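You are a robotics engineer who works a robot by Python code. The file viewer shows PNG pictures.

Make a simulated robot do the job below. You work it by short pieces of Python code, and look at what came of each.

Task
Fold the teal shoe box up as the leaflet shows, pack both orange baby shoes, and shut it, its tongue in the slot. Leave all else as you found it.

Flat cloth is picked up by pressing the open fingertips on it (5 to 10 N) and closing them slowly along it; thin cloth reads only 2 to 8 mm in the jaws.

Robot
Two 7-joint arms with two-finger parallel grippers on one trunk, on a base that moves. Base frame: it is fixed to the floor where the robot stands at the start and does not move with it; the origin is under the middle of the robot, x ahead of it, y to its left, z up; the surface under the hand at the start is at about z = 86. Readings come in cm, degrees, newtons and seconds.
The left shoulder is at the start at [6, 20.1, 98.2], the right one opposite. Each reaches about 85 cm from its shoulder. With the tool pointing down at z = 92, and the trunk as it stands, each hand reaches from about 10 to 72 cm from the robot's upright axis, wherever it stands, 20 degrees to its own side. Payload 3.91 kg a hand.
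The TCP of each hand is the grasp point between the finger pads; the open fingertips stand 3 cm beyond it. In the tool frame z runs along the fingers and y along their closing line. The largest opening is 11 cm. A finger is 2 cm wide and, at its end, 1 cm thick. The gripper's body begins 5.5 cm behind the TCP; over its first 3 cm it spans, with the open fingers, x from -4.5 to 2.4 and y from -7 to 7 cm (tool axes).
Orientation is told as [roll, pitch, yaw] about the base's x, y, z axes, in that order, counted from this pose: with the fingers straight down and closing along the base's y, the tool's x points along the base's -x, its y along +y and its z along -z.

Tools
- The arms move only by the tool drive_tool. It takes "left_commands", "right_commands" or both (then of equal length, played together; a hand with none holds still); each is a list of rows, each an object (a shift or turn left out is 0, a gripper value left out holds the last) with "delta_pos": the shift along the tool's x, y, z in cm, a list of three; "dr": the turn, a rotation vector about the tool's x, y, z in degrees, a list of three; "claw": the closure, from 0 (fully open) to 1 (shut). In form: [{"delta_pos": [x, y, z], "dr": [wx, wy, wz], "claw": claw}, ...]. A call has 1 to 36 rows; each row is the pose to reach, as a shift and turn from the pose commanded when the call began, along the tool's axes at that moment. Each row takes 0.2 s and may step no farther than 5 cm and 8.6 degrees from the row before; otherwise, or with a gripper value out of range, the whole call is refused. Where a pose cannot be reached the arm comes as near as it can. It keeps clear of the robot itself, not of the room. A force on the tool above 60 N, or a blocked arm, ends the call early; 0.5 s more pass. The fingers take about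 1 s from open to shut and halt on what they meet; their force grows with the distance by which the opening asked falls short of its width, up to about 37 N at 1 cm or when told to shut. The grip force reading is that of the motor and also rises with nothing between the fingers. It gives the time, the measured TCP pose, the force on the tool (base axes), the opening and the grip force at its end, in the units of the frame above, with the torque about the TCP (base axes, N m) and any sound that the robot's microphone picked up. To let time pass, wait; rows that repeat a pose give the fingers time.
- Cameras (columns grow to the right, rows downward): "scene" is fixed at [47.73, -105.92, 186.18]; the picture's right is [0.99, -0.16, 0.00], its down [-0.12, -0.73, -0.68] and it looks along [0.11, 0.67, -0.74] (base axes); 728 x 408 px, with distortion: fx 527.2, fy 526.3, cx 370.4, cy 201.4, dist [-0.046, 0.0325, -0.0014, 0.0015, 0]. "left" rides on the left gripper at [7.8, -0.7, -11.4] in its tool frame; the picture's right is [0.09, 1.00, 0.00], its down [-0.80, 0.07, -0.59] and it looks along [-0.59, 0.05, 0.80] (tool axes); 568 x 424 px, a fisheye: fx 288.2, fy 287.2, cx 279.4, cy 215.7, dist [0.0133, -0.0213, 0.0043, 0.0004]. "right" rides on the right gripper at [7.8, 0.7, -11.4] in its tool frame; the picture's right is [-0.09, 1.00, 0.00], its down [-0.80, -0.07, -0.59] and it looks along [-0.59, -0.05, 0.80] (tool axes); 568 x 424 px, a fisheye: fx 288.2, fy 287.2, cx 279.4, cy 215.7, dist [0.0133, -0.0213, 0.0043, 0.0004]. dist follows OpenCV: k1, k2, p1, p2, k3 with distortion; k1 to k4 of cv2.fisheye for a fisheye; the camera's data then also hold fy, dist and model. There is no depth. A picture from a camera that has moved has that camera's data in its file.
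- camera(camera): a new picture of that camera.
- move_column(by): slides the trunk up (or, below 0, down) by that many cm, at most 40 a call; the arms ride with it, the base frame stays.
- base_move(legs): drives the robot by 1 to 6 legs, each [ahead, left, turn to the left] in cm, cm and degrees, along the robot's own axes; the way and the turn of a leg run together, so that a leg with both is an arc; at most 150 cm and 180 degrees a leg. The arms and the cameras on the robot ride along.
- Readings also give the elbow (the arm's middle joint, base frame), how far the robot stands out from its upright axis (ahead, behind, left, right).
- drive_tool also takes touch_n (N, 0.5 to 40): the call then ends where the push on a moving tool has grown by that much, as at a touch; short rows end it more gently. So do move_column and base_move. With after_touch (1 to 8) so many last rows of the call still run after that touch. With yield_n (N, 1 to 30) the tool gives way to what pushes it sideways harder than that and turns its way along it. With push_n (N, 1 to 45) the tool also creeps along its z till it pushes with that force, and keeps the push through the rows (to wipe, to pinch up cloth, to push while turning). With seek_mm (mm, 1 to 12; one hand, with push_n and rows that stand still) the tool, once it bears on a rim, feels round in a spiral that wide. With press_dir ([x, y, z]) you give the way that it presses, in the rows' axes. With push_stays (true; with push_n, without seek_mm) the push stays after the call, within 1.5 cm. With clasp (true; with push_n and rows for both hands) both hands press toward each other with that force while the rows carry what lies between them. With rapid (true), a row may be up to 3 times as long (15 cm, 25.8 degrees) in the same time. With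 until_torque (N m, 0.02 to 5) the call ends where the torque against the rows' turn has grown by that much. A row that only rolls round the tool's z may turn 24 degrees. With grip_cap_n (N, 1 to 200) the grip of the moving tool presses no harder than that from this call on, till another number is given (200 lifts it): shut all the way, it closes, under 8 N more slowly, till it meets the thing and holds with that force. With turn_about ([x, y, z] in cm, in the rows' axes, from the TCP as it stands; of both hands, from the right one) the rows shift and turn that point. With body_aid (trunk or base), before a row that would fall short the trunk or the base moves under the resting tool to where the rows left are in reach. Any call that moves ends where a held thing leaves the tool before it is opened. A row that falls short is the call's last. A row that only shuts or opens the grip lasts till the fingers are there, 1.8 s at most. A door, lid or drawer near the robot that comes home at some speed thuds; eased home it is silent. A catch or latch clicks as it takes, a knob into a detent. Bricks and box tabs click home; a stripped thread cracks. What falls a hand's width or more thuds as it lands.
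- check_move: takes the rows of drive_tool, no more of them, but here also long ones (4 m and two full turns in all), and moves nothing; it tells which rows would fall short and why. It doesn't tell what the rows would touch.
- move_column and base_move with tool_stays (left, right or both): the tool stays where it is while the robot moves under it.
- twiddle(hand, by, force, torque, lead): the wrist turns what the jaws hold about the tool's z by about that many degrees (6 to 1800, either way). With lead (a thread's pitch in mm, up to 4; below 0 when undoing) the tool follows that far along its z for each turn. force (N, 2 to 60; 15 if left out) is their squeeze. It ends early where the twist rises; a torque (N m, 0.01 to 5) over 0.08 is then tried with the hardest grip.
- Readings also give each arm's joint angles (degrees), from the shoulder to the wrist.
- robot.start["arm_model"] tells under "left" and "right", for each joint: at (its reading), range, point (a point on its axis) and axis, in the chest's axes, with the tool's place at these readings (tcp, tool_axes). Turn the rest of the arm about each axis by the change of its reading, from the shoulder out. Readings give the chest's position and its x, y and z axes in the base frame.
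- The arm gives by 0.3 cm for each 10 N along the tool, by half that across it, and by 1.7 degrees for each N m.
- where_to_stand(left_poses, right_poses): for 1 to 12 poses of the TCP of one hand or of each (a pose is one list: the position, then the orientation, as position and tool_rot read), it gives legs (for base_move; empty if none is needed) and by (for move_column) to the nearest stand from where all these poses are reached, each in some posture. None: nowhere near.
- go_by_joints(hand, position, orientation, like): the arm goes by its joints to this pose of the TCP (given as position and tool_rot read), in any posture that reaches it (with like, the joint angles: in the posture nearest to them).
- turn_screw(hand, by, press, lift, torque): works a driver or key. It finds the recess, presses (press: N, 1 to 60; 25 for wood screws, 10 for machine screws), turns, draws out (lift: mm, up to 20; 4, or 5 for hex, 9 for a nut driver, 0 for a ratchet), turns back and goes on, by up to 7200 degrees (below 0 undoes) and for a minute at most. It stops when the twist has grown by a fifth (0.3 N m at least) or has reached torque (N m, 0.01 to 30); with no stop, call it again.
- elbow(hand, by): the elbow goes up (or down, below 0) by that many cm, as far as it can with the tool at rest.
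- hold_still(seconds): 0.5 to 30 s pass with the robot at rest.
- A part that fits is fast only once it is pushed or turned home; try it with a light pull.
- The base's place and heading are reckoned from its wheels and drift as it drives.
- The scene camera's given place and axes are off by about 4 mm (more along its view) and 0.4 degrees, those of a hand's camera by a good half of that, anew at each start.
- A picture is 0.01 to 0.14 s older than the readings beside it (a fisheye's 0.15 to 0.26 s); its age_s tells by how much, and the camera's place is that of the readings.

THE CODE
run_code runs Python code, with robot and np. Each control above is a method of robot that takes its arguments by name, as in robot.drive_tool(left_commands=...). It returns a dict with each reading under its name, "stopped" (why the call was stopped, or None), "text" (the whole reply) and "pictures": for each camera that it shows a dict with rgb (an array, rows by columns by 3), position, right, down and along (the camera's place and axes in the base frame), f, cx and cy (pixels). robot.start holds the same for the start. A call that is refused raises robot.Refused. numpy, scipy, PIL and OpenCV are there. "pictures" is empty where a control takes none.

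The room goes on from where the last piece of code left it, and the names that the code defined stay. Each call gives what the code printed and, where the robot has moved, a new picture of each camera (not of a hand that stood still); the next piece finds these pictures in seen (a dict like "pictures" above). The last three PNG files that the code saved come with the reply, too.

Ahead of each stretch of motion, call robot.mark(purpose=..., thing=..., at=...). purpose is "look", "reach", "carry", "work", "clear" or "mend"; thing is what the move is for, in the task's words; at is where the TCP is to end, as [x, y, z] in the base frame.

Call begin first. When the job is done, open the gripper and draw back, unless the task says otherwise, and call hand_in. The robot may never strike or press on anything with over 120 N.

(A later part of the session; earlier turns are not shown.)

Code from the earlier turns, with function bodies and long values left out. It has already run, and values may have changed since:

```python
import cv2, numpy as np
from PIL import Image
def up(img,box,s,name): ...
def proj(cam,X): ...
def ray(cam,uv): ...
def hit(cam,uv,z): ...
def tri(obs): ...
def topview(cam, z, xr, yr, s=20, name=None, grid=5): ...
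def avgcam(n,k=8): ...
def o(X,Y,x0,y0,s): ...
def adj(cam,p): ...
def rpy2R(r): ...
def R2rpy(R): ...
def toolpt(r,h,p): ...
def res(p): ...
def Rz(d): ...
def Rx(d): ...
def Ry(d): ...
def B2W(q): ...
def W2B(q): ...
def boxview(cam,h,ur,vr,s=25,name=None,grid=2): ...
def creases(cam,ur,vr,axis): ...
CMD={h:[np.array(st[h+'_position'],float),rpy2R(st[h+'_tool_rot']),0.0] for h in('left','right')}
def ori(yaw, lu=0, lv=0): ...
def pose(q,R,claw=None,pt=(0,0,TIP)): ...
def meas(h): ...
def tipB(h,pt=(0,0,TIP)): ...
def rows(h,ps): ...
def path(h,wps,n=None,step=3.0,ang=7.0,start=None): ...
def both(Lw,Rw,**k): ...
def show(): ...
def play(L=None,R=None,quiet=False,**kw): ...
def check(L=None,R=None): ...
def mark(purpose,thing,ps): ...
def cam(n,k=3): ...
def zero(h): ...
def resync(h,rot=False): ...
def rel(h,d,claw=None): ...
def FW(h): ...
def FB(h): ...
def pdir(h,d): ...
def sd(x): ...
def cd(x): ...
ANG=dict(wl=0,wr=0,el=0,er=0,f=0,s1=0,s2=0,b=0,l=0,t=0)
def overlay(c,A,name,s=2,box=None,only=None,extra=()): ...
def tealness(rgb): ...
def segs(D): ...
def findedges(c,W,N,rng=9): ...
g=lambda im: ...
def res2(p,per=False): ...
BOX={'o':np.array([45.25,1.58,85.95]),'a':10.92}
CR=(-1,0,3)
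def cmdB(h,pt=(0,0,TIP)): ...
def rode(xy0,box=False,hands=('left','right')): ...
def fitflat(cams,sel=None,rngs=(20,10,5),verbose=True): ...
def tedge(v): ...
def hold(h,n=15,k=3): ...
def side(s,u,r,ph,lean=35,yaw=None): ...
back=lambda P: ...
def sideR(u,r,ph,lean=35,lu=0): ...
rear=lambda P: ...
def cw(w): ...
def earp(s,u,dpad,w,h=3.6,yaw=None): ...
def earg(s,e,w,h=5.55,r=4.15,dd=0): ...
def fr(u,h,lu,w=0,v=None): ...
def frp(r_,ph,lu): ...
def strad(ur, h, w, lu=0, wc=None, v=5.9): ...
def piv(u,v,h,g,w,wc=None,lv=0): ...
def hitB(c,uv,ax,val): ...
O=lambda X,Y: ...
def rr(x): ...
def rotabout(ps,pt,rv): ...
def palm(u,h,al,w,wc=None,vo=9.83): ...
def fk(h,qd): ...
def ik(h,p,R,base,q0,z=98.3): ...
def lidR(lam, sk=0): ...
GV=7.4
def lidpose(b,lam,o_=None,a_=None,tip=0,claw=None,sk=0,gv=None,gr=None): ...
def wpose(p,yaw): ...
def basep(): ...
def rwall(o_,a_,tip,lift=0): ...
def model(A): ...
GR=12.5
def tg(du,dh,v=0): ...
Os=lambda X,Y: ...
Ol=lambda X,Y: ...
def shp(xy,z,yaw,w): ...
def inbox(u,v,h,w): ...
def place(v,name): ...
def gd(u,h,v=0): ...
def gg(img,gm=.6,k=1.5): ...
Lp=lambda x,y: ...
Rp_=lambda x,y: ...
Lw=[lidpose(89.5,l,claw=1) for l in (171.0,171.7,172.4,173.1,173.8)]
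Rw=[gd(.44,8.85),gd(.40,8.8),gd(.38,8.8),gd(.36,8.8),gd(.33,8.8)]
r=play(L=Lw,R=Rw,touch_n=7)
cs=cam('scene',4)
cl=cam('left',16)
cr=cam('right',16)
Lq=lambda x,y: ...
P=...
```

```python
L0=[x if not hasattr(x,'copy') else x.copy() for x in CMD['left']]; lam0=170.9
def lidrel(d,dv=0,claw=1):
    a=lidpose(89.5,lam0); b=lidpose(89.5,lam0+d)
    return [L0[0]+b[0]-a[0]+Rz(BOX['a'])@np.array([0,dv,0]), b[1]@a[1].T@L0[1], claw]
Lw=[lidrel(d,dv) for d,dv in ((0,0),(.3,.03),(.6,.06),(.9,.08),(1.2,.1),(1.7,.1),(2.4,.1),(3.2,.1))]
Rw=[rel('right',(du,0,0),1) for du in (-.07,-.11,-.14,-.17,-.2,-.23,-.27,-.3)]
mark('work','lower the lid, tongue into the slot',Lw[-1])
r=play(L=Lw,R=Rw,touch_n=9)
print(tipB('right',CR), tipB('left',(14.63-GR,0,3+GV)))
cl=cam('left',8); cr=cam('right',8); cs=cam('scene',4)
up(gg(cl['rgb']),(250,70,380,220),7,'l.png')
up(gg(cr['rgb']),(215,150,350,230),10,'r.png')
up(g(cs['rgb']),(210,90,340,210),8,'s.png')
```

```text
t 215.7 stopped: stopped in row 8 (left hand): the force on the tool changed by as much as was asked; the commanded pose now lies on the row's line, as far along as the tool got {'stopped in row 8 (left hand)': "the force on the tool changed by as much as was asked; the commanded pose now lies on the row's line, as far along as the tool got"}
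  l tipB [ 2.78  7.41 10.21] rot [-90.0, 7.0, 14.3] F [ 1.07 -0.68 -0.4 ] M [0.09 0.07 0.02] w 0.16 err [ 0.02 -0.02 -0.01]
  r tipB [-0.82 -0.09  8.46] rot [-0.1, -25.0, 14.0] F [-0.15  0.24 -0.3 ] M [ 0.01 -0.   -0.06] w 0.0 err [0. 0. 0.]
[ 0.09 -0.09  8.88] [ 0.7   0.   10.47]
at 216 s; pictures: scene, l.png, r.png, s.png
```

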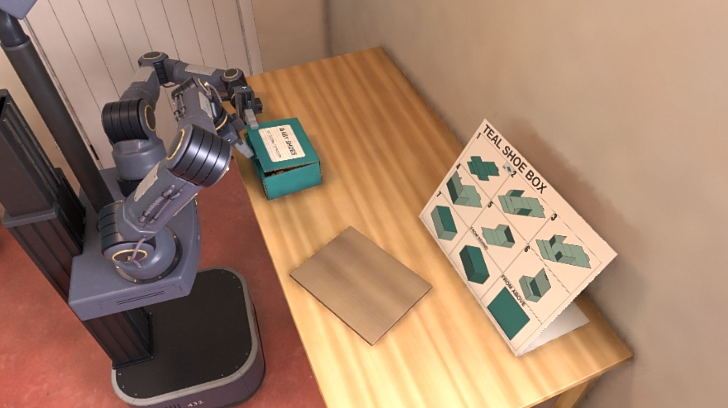

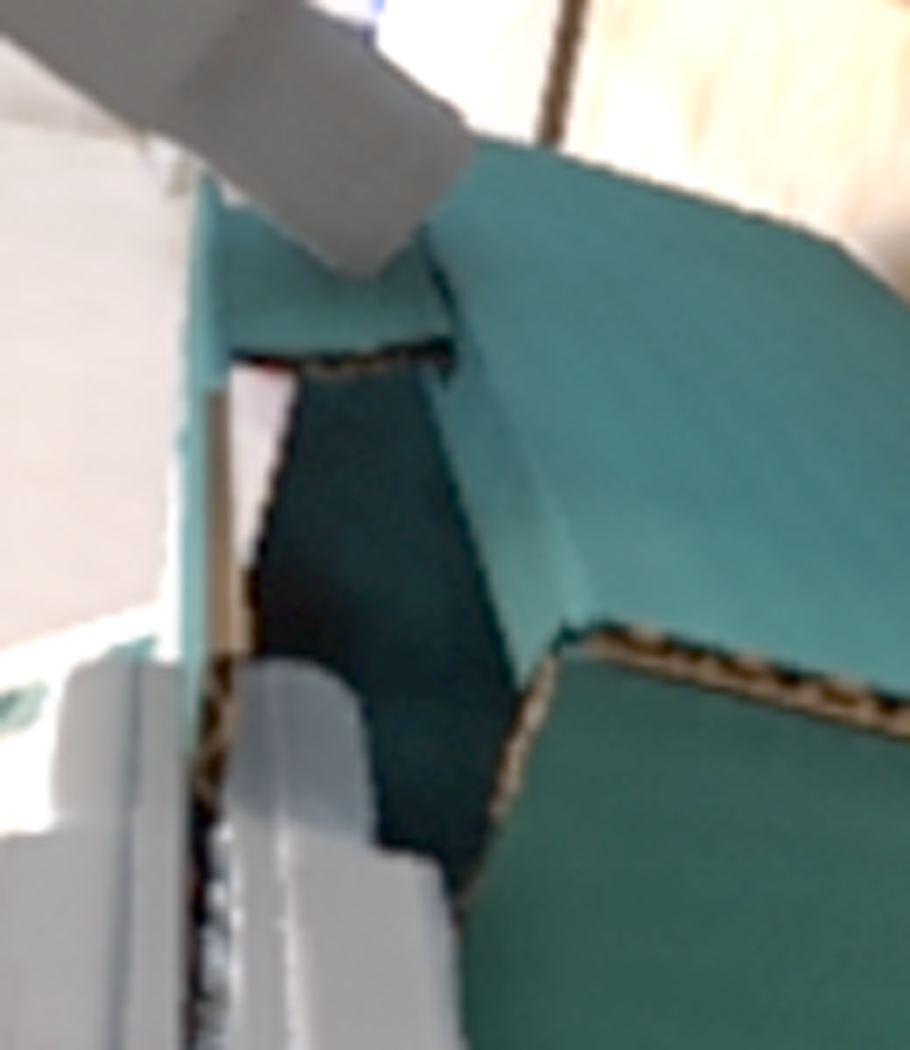

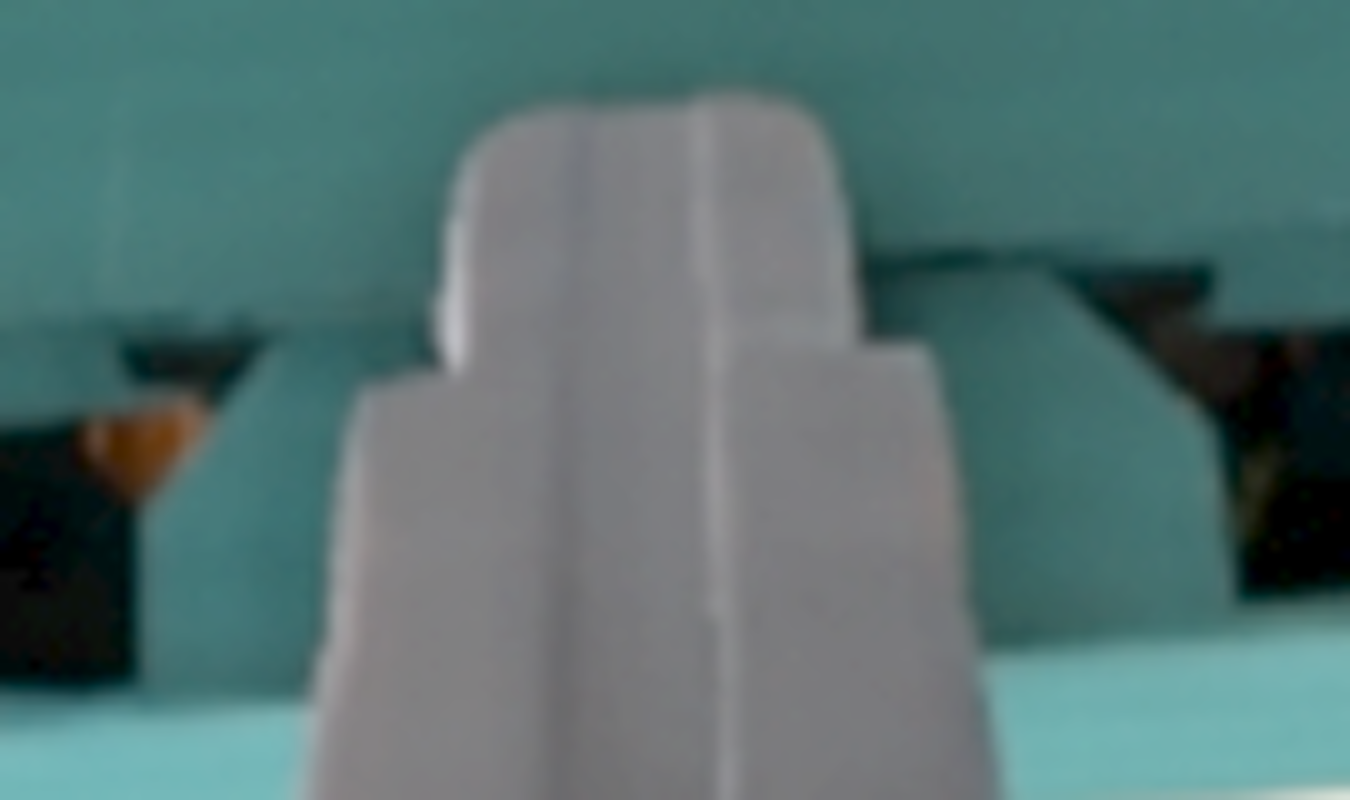

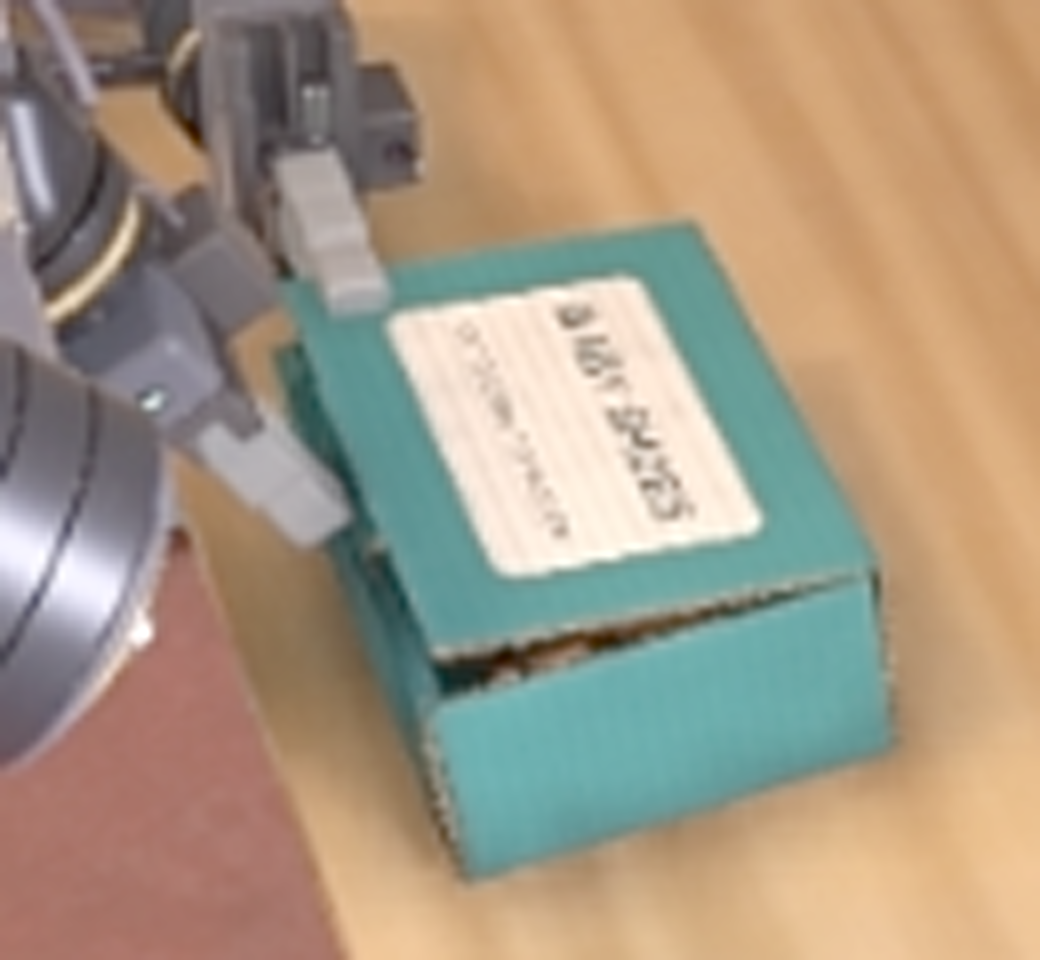

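```python
for k,pl in model(ANG).items(): print(k,np.round(pl,2).tolist())
cl=cam('left',16); cr=cam('right',16); cs=cam('scene',8)
up(gg(cl['rgb'],.7,2.0),(275,90,335,140),20,'l.png')
overlay(cs,ANG,'s.png',8,(230,105,340,210),only=['wallr'])
overlay(cl,ANG,'l2.png',4,(240,70,490,290),only=['walll','front'])
```

```text
bottom [[0.0, -9.65, 0.08], [15.0, -9.65, 0.08], [15.0, 9.65, 0.08], [0.0, 9.65, 0.08]]
slotl [[0.45, 3.47, 0.08], [0.85, 3.47, 0.08], [0.85, 7.13, 0.08], [0.45, 7.13, 0.08]]
walll [[0.25, 9.65, 0.08], [14.78, 9.65, 0.08], [14.78, 9.65, 7.93], [0.25, 9.65, 7.93]]
earl [[0.38, 9.65, 0.38], [0.38, 4.15, 0.38], [0.38, 4.15, 6.43], [0.38, 6.1, 7.63], [0.38, 9.65, 7.63]]
slotr [[0.45, -3.47, 0.08], [0.85, -3.47, 0.08], [0.85, -7.13, 0.08], [0.45, -7.13, 0.08]]
wallr [[0.25, -9.65, 0.08], [14.78, -9.65, 0.08], [14.78, -9.65, 7.93], [0.25, -9.65, 7.93]]
earr [[0.38, -9.65, 0.38], [0.38, -4.15, 0.38], [0.38, -4.15, 6.43], [0.38, -6.1, 7.63], [0.38, -9.65, 7.63]]
front [[0.0, -9.76, 0.08], [-0.0, -9.76, 7.88], [-0.0, 9.76, 7.88], [0.0, 9.76, 0.08]]
strip [[-0.0, -9.45, 7.88], [0.68, -9.45, 7.88], [0.68, 9.45, 7.88], [-0.0, 9.45, 7.88]]
slot [[0.14, -3.36, 7.88], [0.54, -3.36, 7.88], [0.54, 3.36, 7.88], [0.14, 3.36, 7.88]]
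inner [[0.68, -9.45, 7.88], [0.68, -9.06, 0.33], [0.68, -6.97, 0.33], [0.68, -6.97, 0.03], [0.68, -3.7, 0.03], [0.68, -3.7, 0.33], [0.68, 3.7, 0.33], [0.68, 3.7, 0.03], [0.68, 6.97, 0.03], [0.68, 6.97, 0.33], [0.68, 9.06, 0.33], [0.68, 9.45, 7.88]]
back [[15.0, -9.76, 0.08], [15.07, -9.76, 8.2], [15.07, 9.76, 8.2], [15.0, 9.76, 0.08]]
lid [[15.07, -9.76, 8.2], [0.8, -9.76, 11.42], [0.8, 9.76, 11.42], [15.07, 9.76, 8.2]]
tongue [[0.8, -3.2, 11.42], [0.56, -3.2, 10.14], [0.32, -2.3, 8.86], [0.32, 2.3, 8.86], [0.56, 3.2, 10.14], [0.8, 3.2, 11.42]]
at 216 s; pictures: l.png, s.png, l2.png
```

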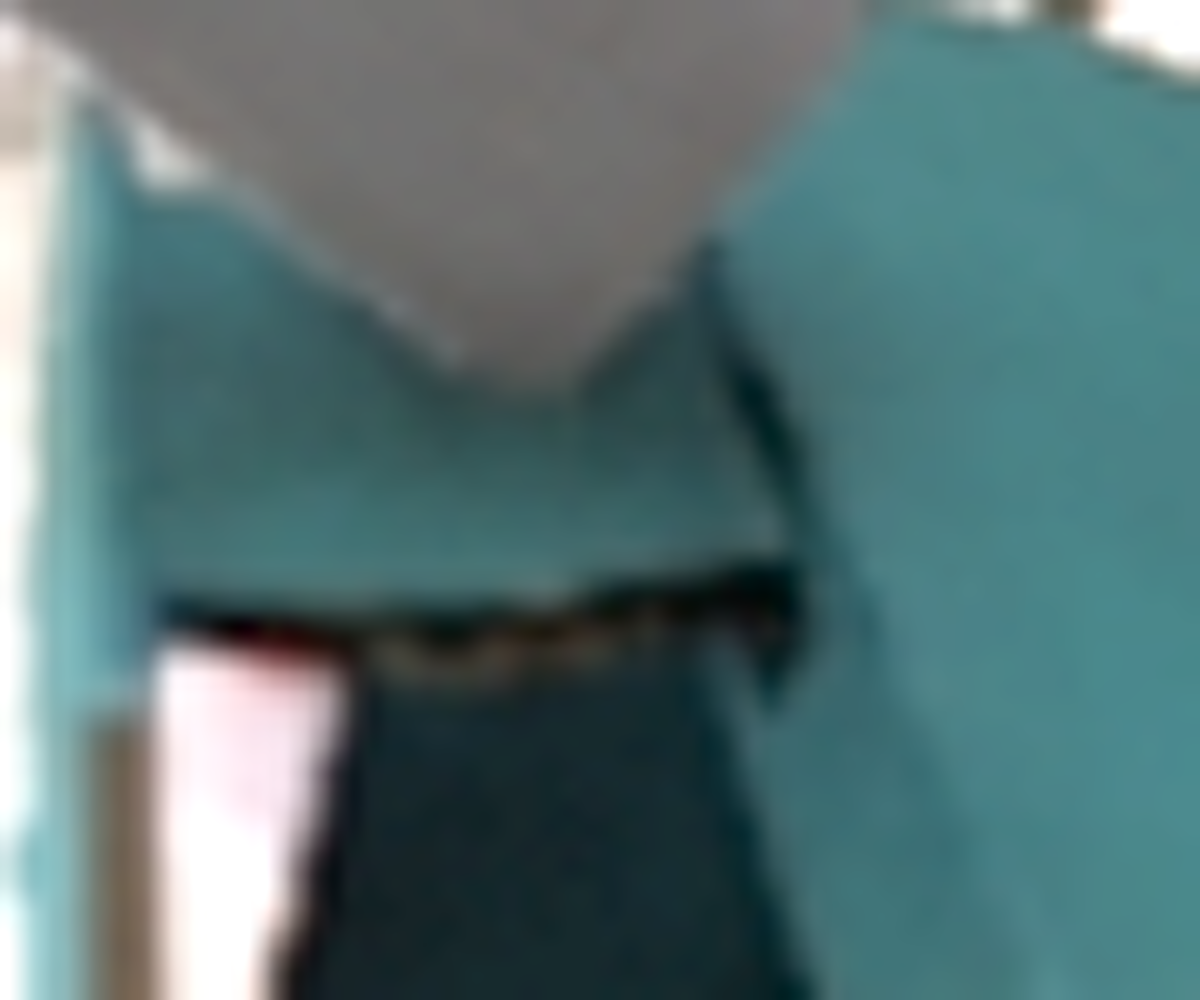

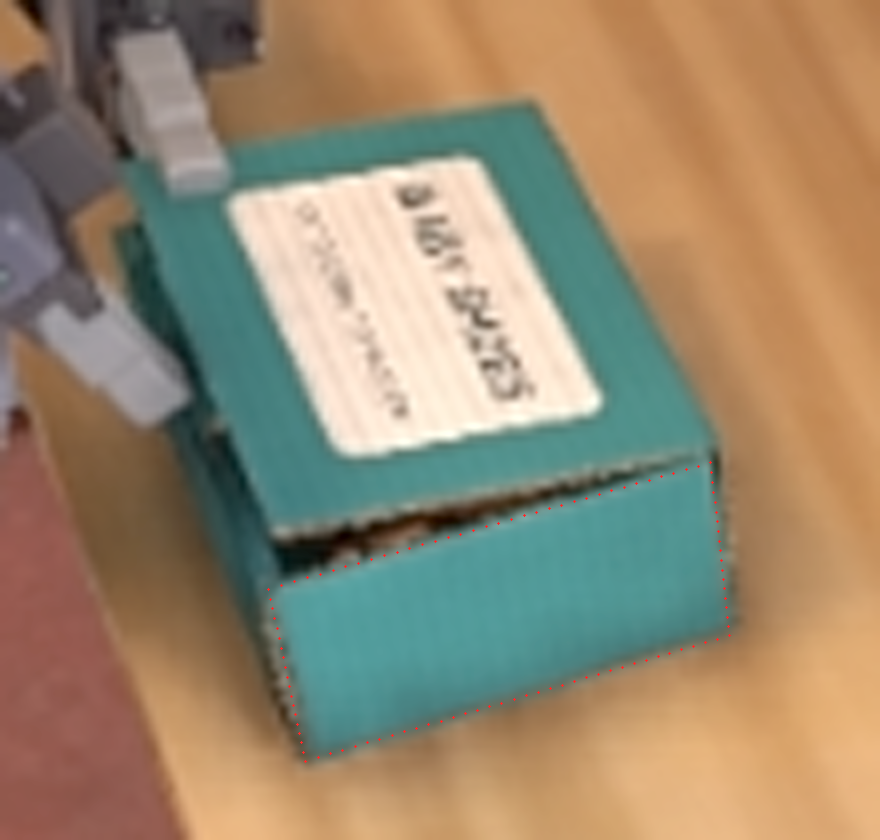

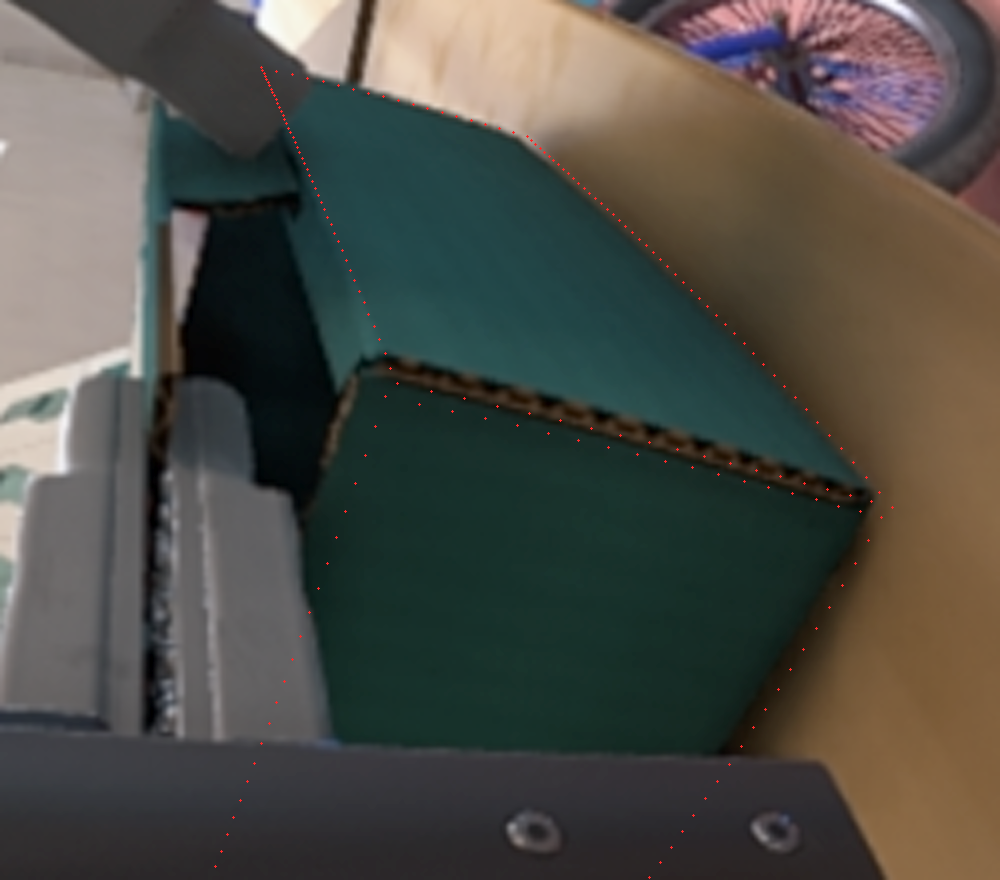

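```python
x=robot.camera(camera='left'); print([k for k in x.keys()])
if 'left_wrist_force' in x:
    xs=[robot.camera(camera='left') for _ in range(25)]
    for h in ('left','right'):
        F=np.array([q[h+'_wrist_force'] for q in xs])@Rz(BOX['a']); M=np.array([q[h+'_moment'] for q in xs])@Rz(BOX['a'])
        print(h,F.mean(0).round(2),F.std(0).round(2),M.mean(0).round(3),M.std(0).round(3))
up(gg(cr['rgb'],.7,2.5),(295,165,345,200),24,'r.png')
up(gg(cr['rgb'],.7,2.5),(220,170,270,205),24,'r2.png')
```

```text
['stopped', 'text', 'taken', 'pictures']
at 216 s; pictures: r.png, r2.png
```

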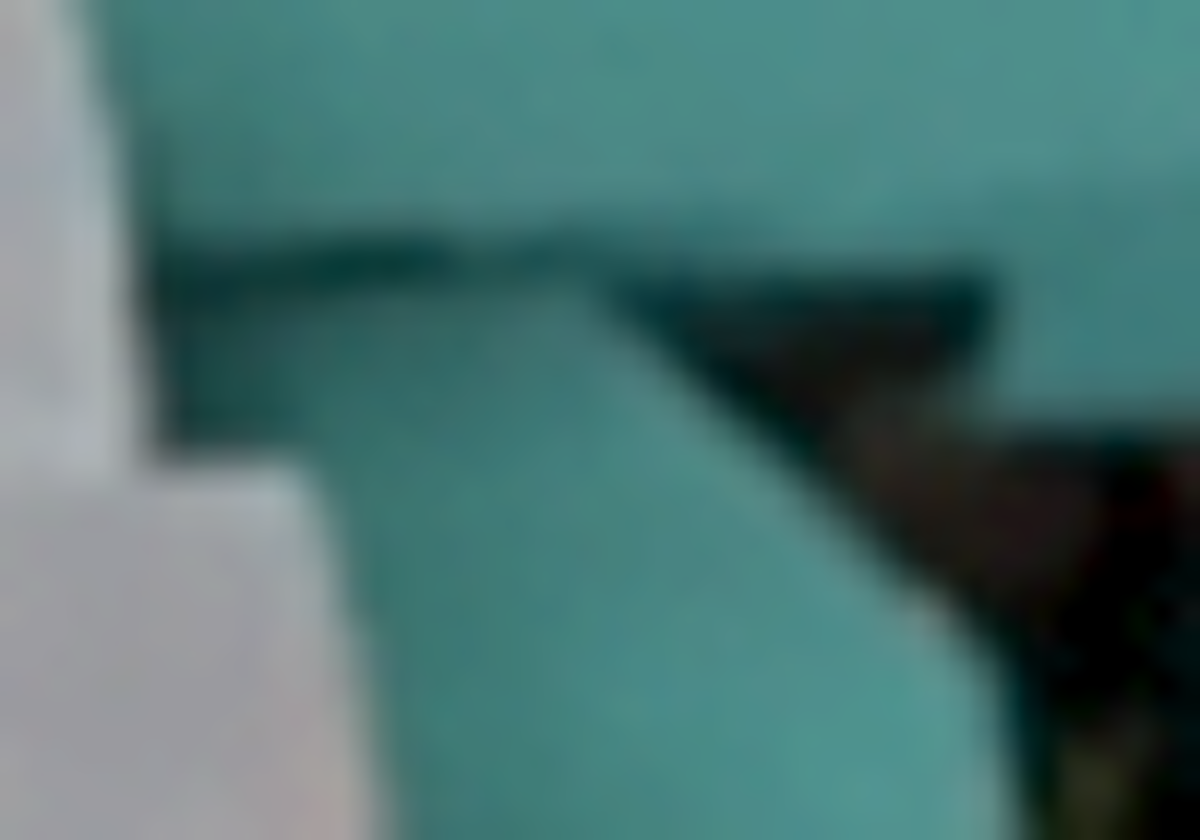

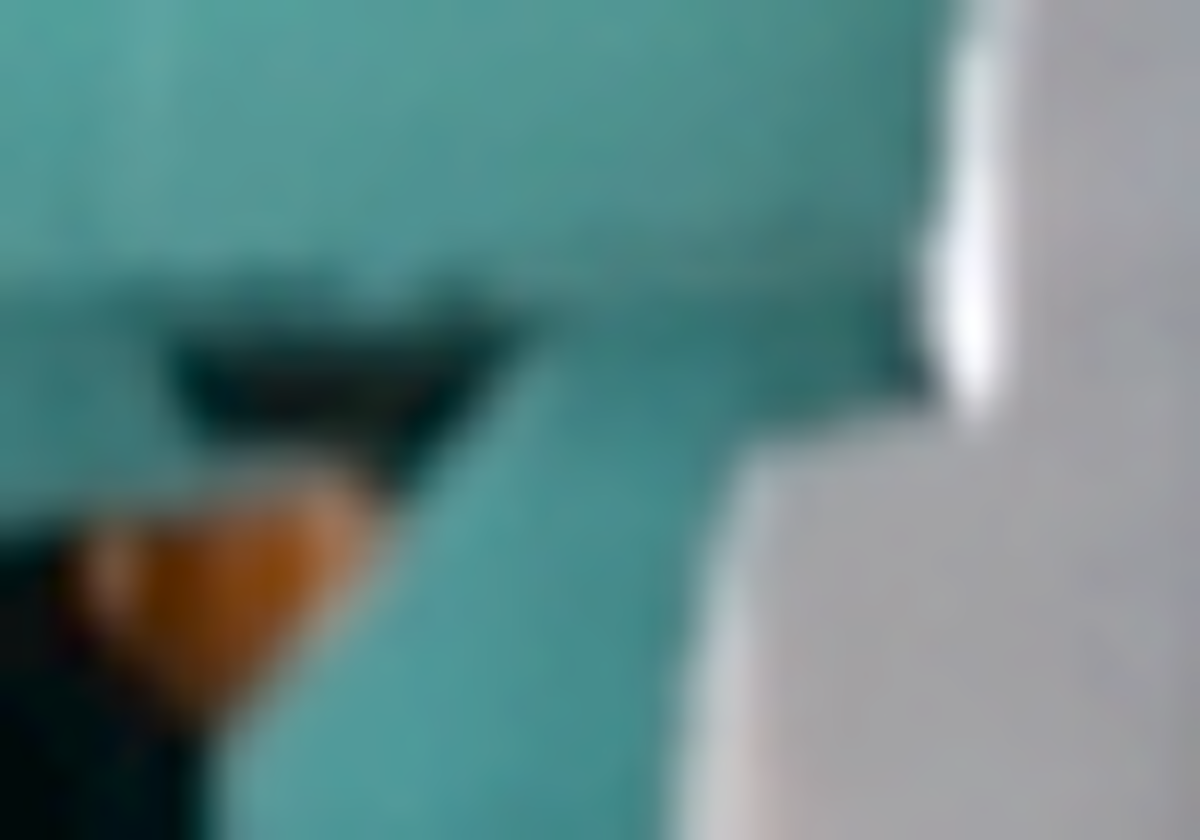

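```python
Lw=[rel('left',(du,0,dh),1) for du,dh in ((-.02,-.2),(-.03,-.25),(-.04,-.27),(-.05,-.29),(-.06,-.31),(-.07,-.34),(-.08,-.38),(-.1,-.45))]
Rw=[rel('right',(du,0,0),1) for du in (0,.04,.08,.11,.14,.17,.2,.22)]
mark('work','guide the tongue into the slot',Lw[-1])
r=play(L=Lw,R=Rw,touch_n=12)
print(tipB('right',CR), tipB('left',(14.63-GR,0,3+GV)))
cl=cam('left',8); cr=cam('right',8); cs=cam('scene',4)
up(gg(cl['rgb'],.7,2.0),(275,90,335,140),20,'l.png')
up(gg(cr['rgb']),(215,150,350,230),10,'r.png')
up(g(cs['rgb']),(210,90,340,210),8,'s.png')
```

```text
t 217.8 stopped: stopped in row 8 (left hand): the force on the tool changed by as much as was asked; the commanded pose now lies on the row's line, as far along as the tool got {'stopped in row 8 (left hand)': "the force on the tool changed by as much as was asked; the commanded pose now lies on the row's line, as far along as the tool got"}
  l tipB [ 2.84  7.41 10.19] rot [-90.2, 6.4, 14.7] F [ 1.19 -0.19  3.2 ] M [0.08 0.07 0.1 ] w 0.16 err [ 0.02 -0.01  0.05]
  r tipB [-0.57 -0.06  8.5 ] rot [-0.1, -24.9, 14.0] F [-1.21  0.51  0.7 ] M [ 0.    0.05 -0.01] w 0.0 err [-0.03  0.01  0.03]
[ 0.34 -0.06  8.92] [ 0.82 -0.01 10.45]
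at 218 s; pictures: scene, l.png, r.png, s.png
```

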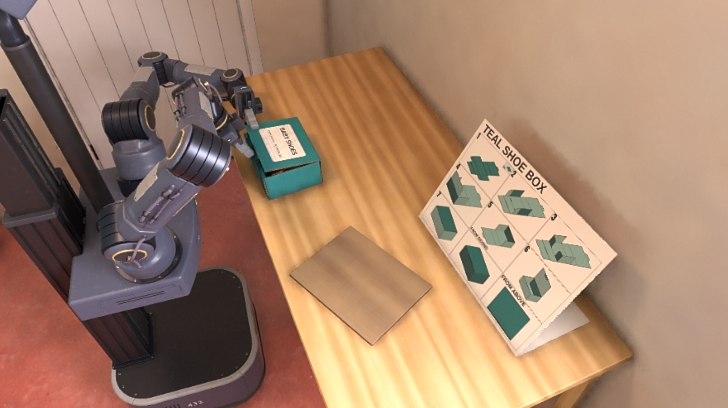

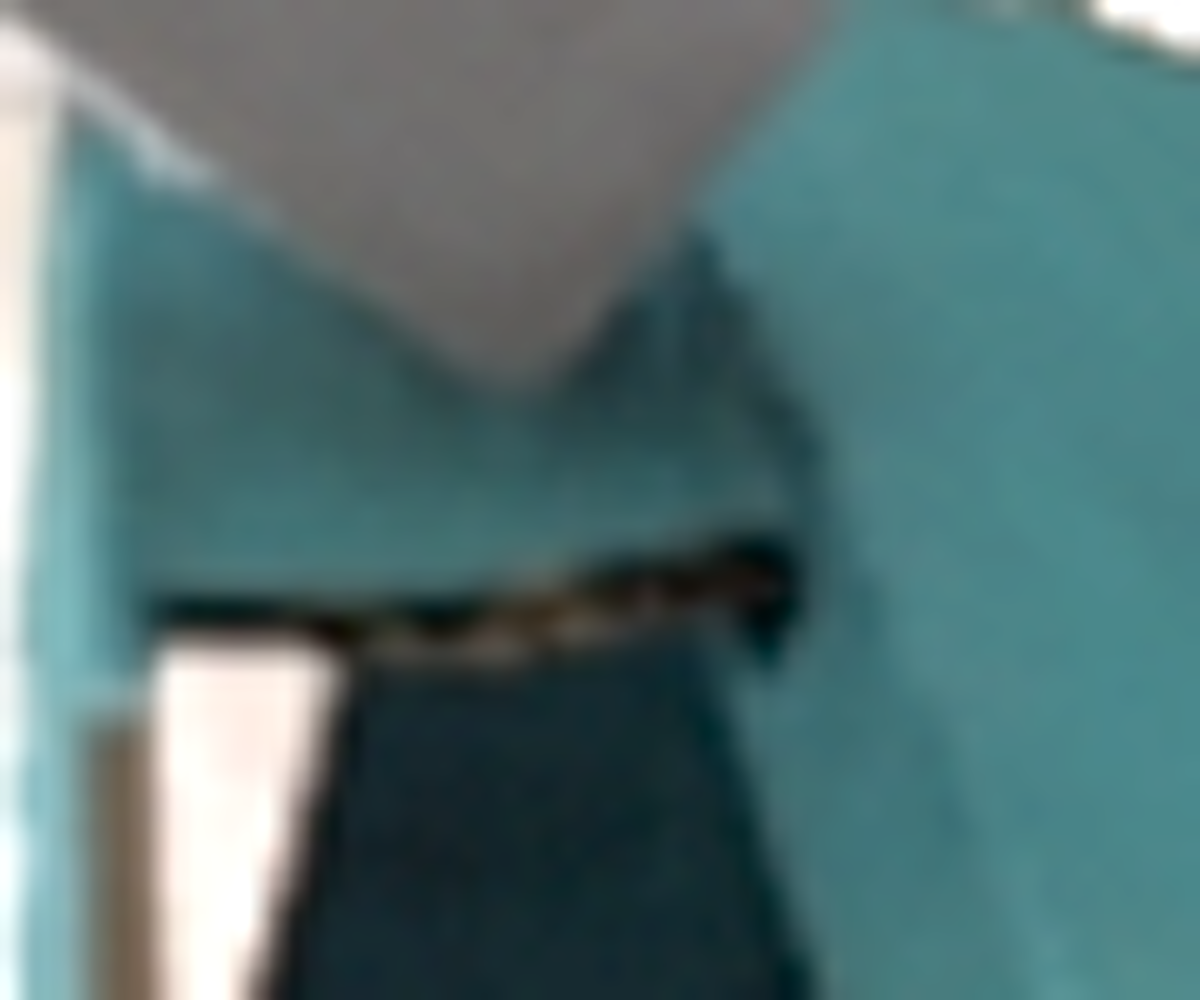

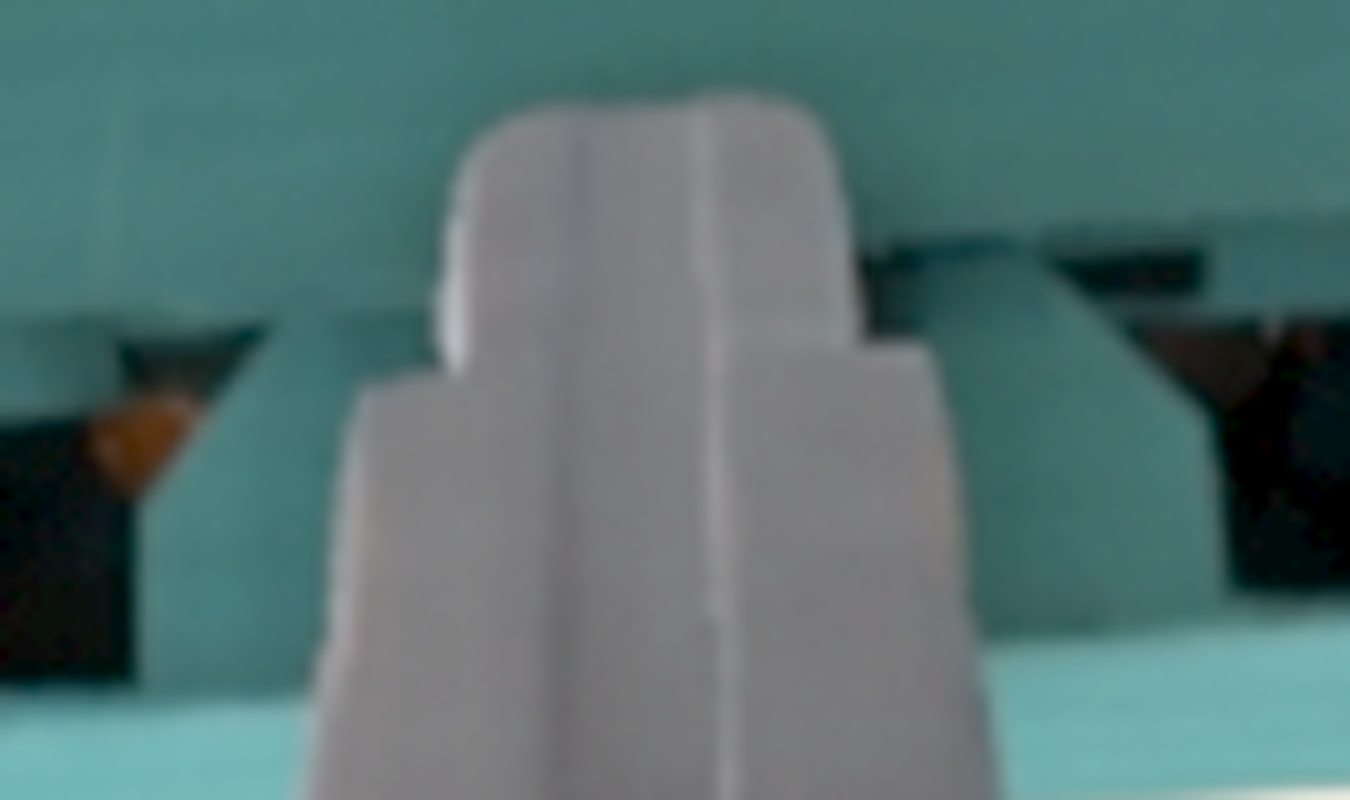

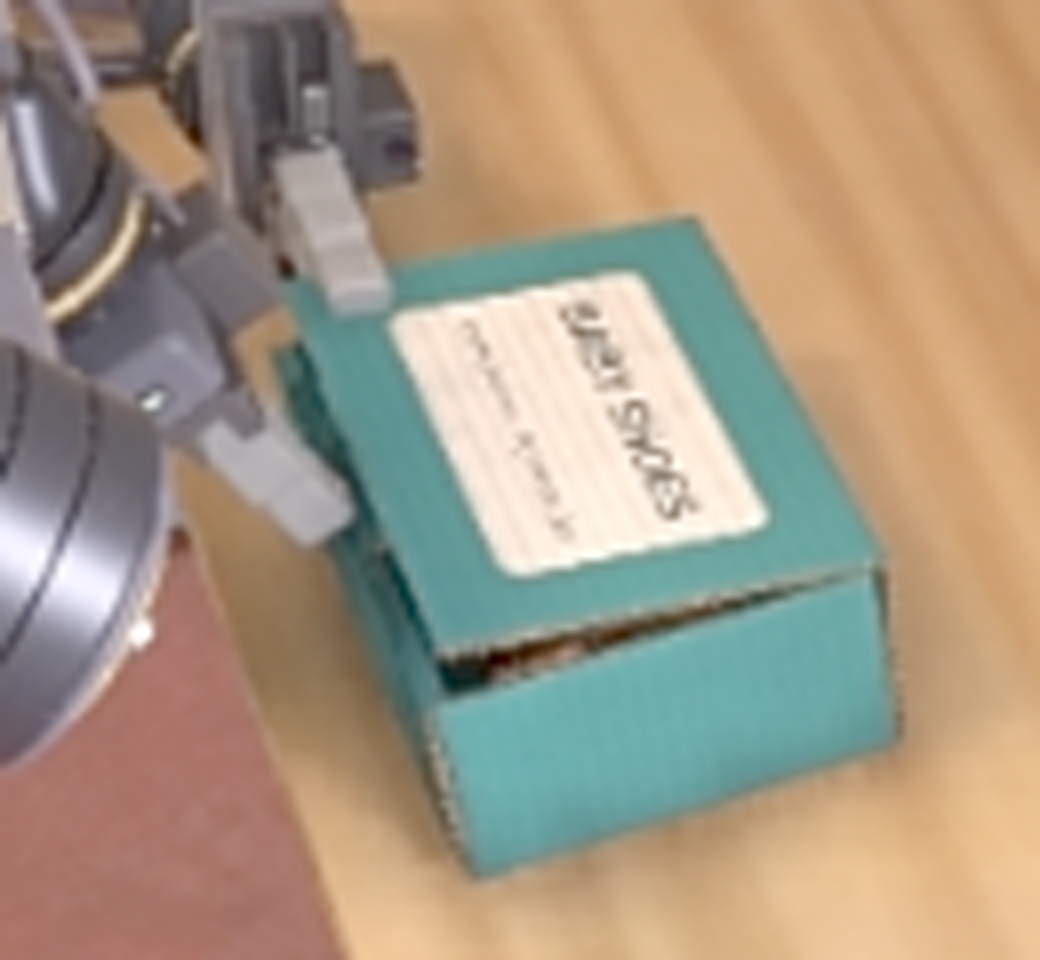

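```python
cl=cam('left',16); cr=cam('right',16)
L20=lambda x,y:np.array([275+(x+.5)/20-.5,90+(y+.5)/20-.5])
P={'tip L outer':((785,535),(1024,252),2.21),'tongue root L':((150,597),(1232,598),3.14),'chamfer L':((400,603),(1207,422),3.15),
   'slot L inner':((770,668),(1205,293),3.28),'slot L outer':((803,562),(1203,247),3.25)}
for k,(a,b,v) in P.items():
    X,e=tri([(cl,L20(*a)),(cr,Rp_(*b))]); print(k,W2B(X).round(2),e,' left only',hitB(cl,L20(*a),1,W2B(X)[1]).round(2))
up(gg(cl['rgb'],.7,2.0),(295,135,375,195),16,'l.png')
up(gg(cr['rgb'],.7,2.0),(385,150,445,200),16,'r.png')
up(gg(cr['rgb'],.7,2.0),(125,175,185,225),16,'r2.png')
```

```text
tip L outer [-0.16  2.14  8.25] [array([ 1.1, -0.4]), array([0.1, 1.4])]  left only [-0.11  2.14  8.32]
tongue root L [ 0.24  3.11 10.43] [array([ 0.9, -0.3]), array([0.2, 1.2])]  left only [ 0.28  3.11 10.49]
chamfer L [0.03 3.09 9.52] [array([ 2.6, -0.9]), array([0.4, 3.2])]  left only [0.14 3.09 9.68]
slot L inner [0.04 3.21 8.42] [array([ 0.4, -0.2]), array([0. , 0.5])]  left only [0.06 3.21 8.45]
slot L outer [-0.34  3.17  8.38] [array([ 0.6, -0.3]), array([0.1, 0.8])]  left only [-0.32  3.17  8.42]
at 218 s; pictures: l.png, r.png, r2.png
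```

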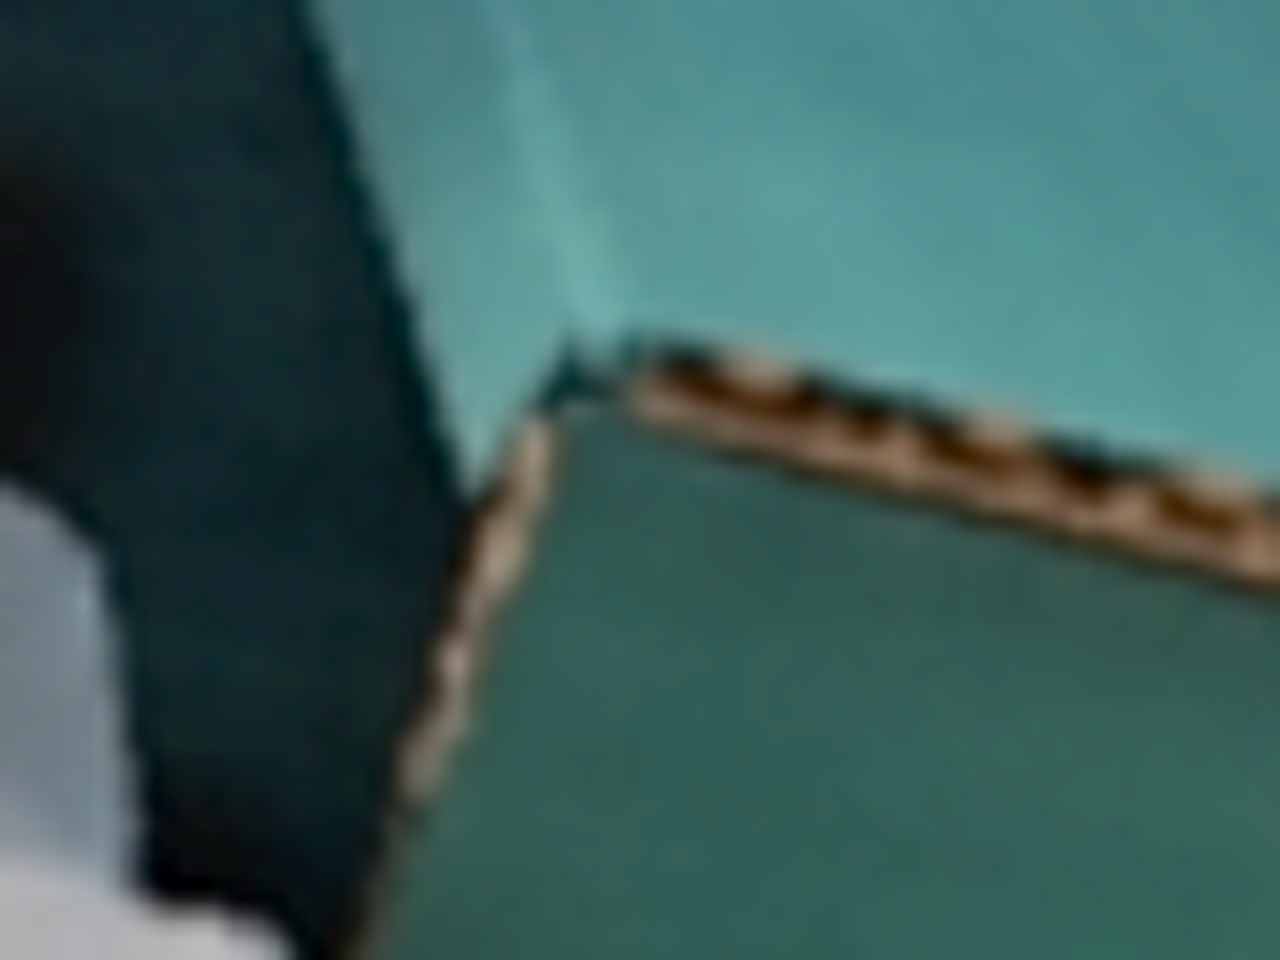

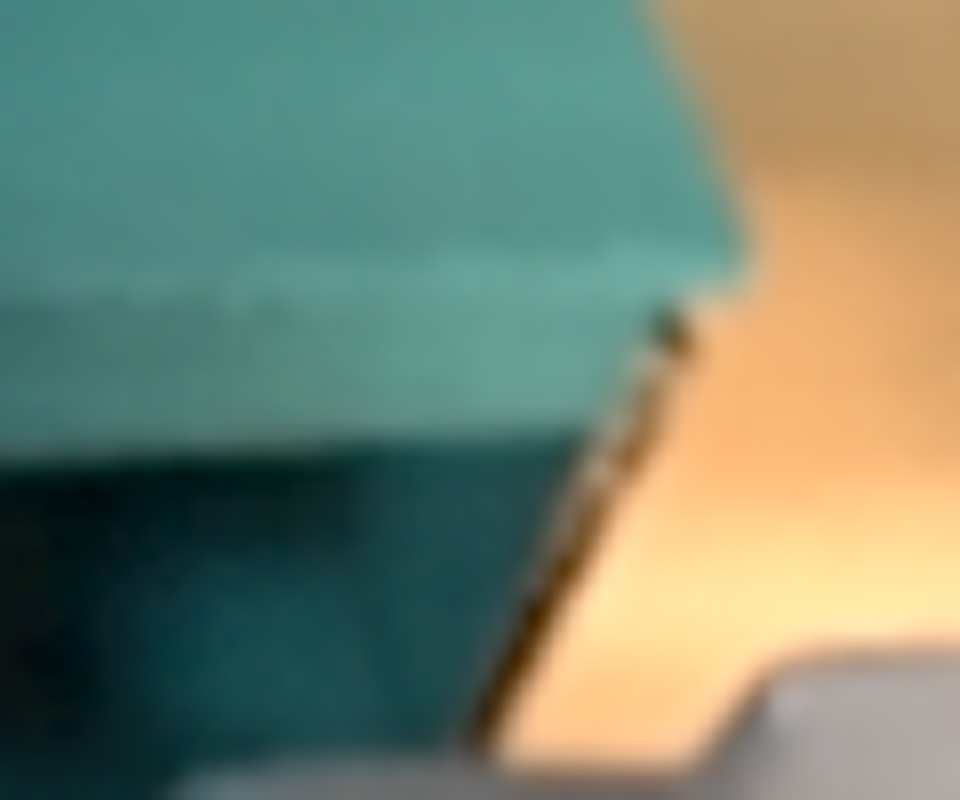

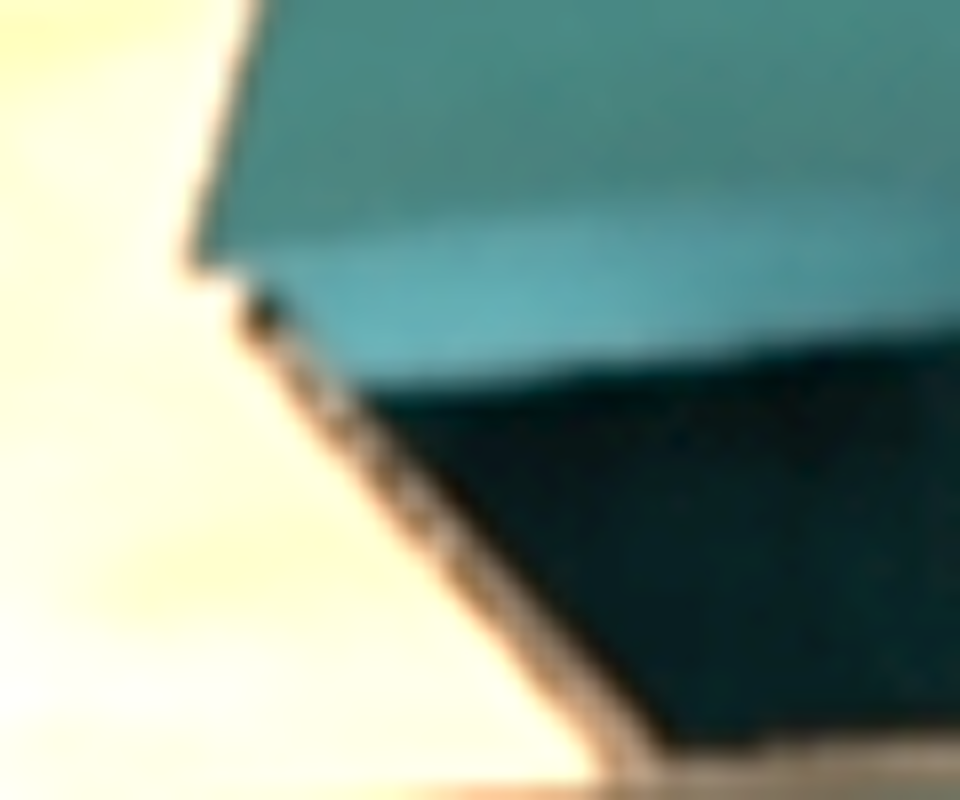

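```python
from scipy.ndimage import map_coordinates
SAVED={'s3':(cl,cr)}
def lum(c): return (c['rgb'].astype(float)).mean(2)
def edgefit(c,p0,p1,sign,n=30,w=2.5,ch=None):
    I=lum(c) if ch is None else ch(c['rgb'].astype(float))
    p0=np.array(p0,float);p1=np.array(p1,float); d=(p1-p0)/np.linalg.norm(p1-p0); nn=np.array([-d[1],d[0]])
    out=[]
    for t in np.linspace(0,1,n):
        p=p0+(p1-p0)*t; s=np.arange(-w,w+.01,.05)
        pr=np.mean([map_coordinates(I,[(p[1]+k*d[1]+s*nn[1]),(p[0]+k*d[0]+s*nn[0])],order=3) for k in(-1,0,1)],0)
        gr=np.gradient(pr)*sign; out.append(p+nn*s[np.argmax(gr)])
    return np.array(out)
def planeN(c,pts):
    D=np.array([ray(c,p)@Rz(BOX['a']) for p in pts]); n=np.linalg.svd(D)[2][-1]
    res=D@n*288; k=np.abs(res)<2.5*res.std()+.05; n=np.linalg.svd(D[k])[2][-1]
    return n,(D[k]@n*288).std()
# rectified views of the left picture on planes v=const
def rect(c,v,u0,u1,h0,h1,s=200,vf=None):
    U,H=np.meshgrid(np.arange(u0,u1,1/s),np.arange(h1,h0,-1/s))
    V=np.full_like(U,v) if vf is None else vf(U,H)
    uv=proj(c,B2W(np.stack([U,V,H],-1).reshape(-1,3))).reshape(U.shape+(2,)).astype(np.float32)
    return cv2.remap(c['rgb'],uv[...,0],uv[...,1],cv2.INTER_CUBIC)
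up(gg(cl['rgb'],.7,1.6),(260,80,480,270),5,'l.png')
print(W2B(cl['position']))
```

```text
[-5.42 21.57 11.76]
at 218 s; pictures: l.png
```

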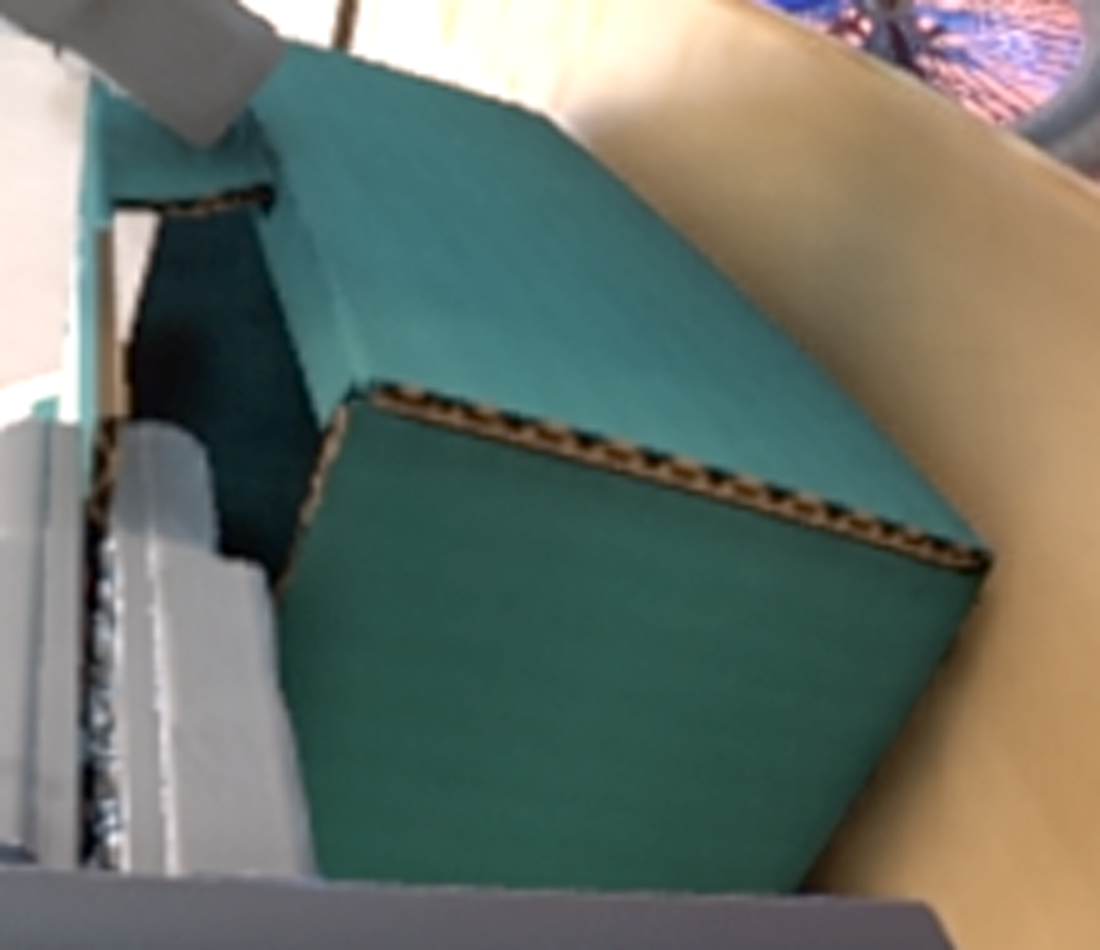

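```python
L5=lambda x,y:np.array([260+(x+.5)/5-.5,80+(y+.5)/5-.5])
e1=edgefit(cl,L5(257,235),L5(315,410),-1); e2=edgefit(cl,L5(570,143),L5(960,515),1,ch=lambda a:(a[...,1]-a[...,0])/(a.sum(2)+30))
e3=edgefit(cl,L5(113,240),L5(116,330),-1)
ns=[planeN(cl,e) for e in(e1,e2,e3)]; print(ns)
for i,j in((0,1),(1,2),(0,2)):
    d=np.cross(ns[i][0],ns[j][0]); d/=d[1]; print(i,j,d.round(4))
def grid(im,u0,h1,s):
    im=im.copy()
    for u in np.arange(np.ceil(u0*5)/5,u0+im.shape[1]/s,.2):
        x=int(round((u-u0)*s)); im[::6,min(x,im.shape[1]-1)]=(255,255,0); cv2.putText(im,'%.1f'%u,(x-12,12),0,.35,(255,0,0))
    for h in np.arange(np.floor(h1*5)/5,h1-im.shape[0]/s,-.2):
        y=int(round((h1-h)*s)); im[min(y,im.shape[0]-1),::6]=(255,255,0); cv2.putText(im,'%.1f'%h,(0,y+4),0,.35,(255,0,0))
    return im
s=250
a=grid(gg(rect(cl,9.72,-.8,1.0,7.4,11,s),.7,2),-.8,11,s)
b=grid(gg(rect(cl,3.33,-.8,1.0,7.4,11,s),.7,2),-.8,11,s)
c=grid(gg(rect(cl,3.17,-.8,1.0,7.4,11,s,vf=lambda U,H:np.clip(3.17-(9.6-H)*.72,0,3.17)),.7,2),-.8,11,s)
Image.fromarray(np.hstack([a,b,c])).save('x.png')
```

```text
[(array([0.52, 0.01, 0.85]), np.float64(0.13373679980509673)), (array([0.92, 0.02, 0.4 ]), np.float64(0.2314291718778952)), (array([0.22, 0.  , 0.98]), np.float64(0.039371022594185165))]
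0 1 [-0.02  1.   -0.  ]
1 2 [-0.02  1.    0.  ]
0 2 [-0.03  1.    0.01]
at 218 s; pictures: x.png
```

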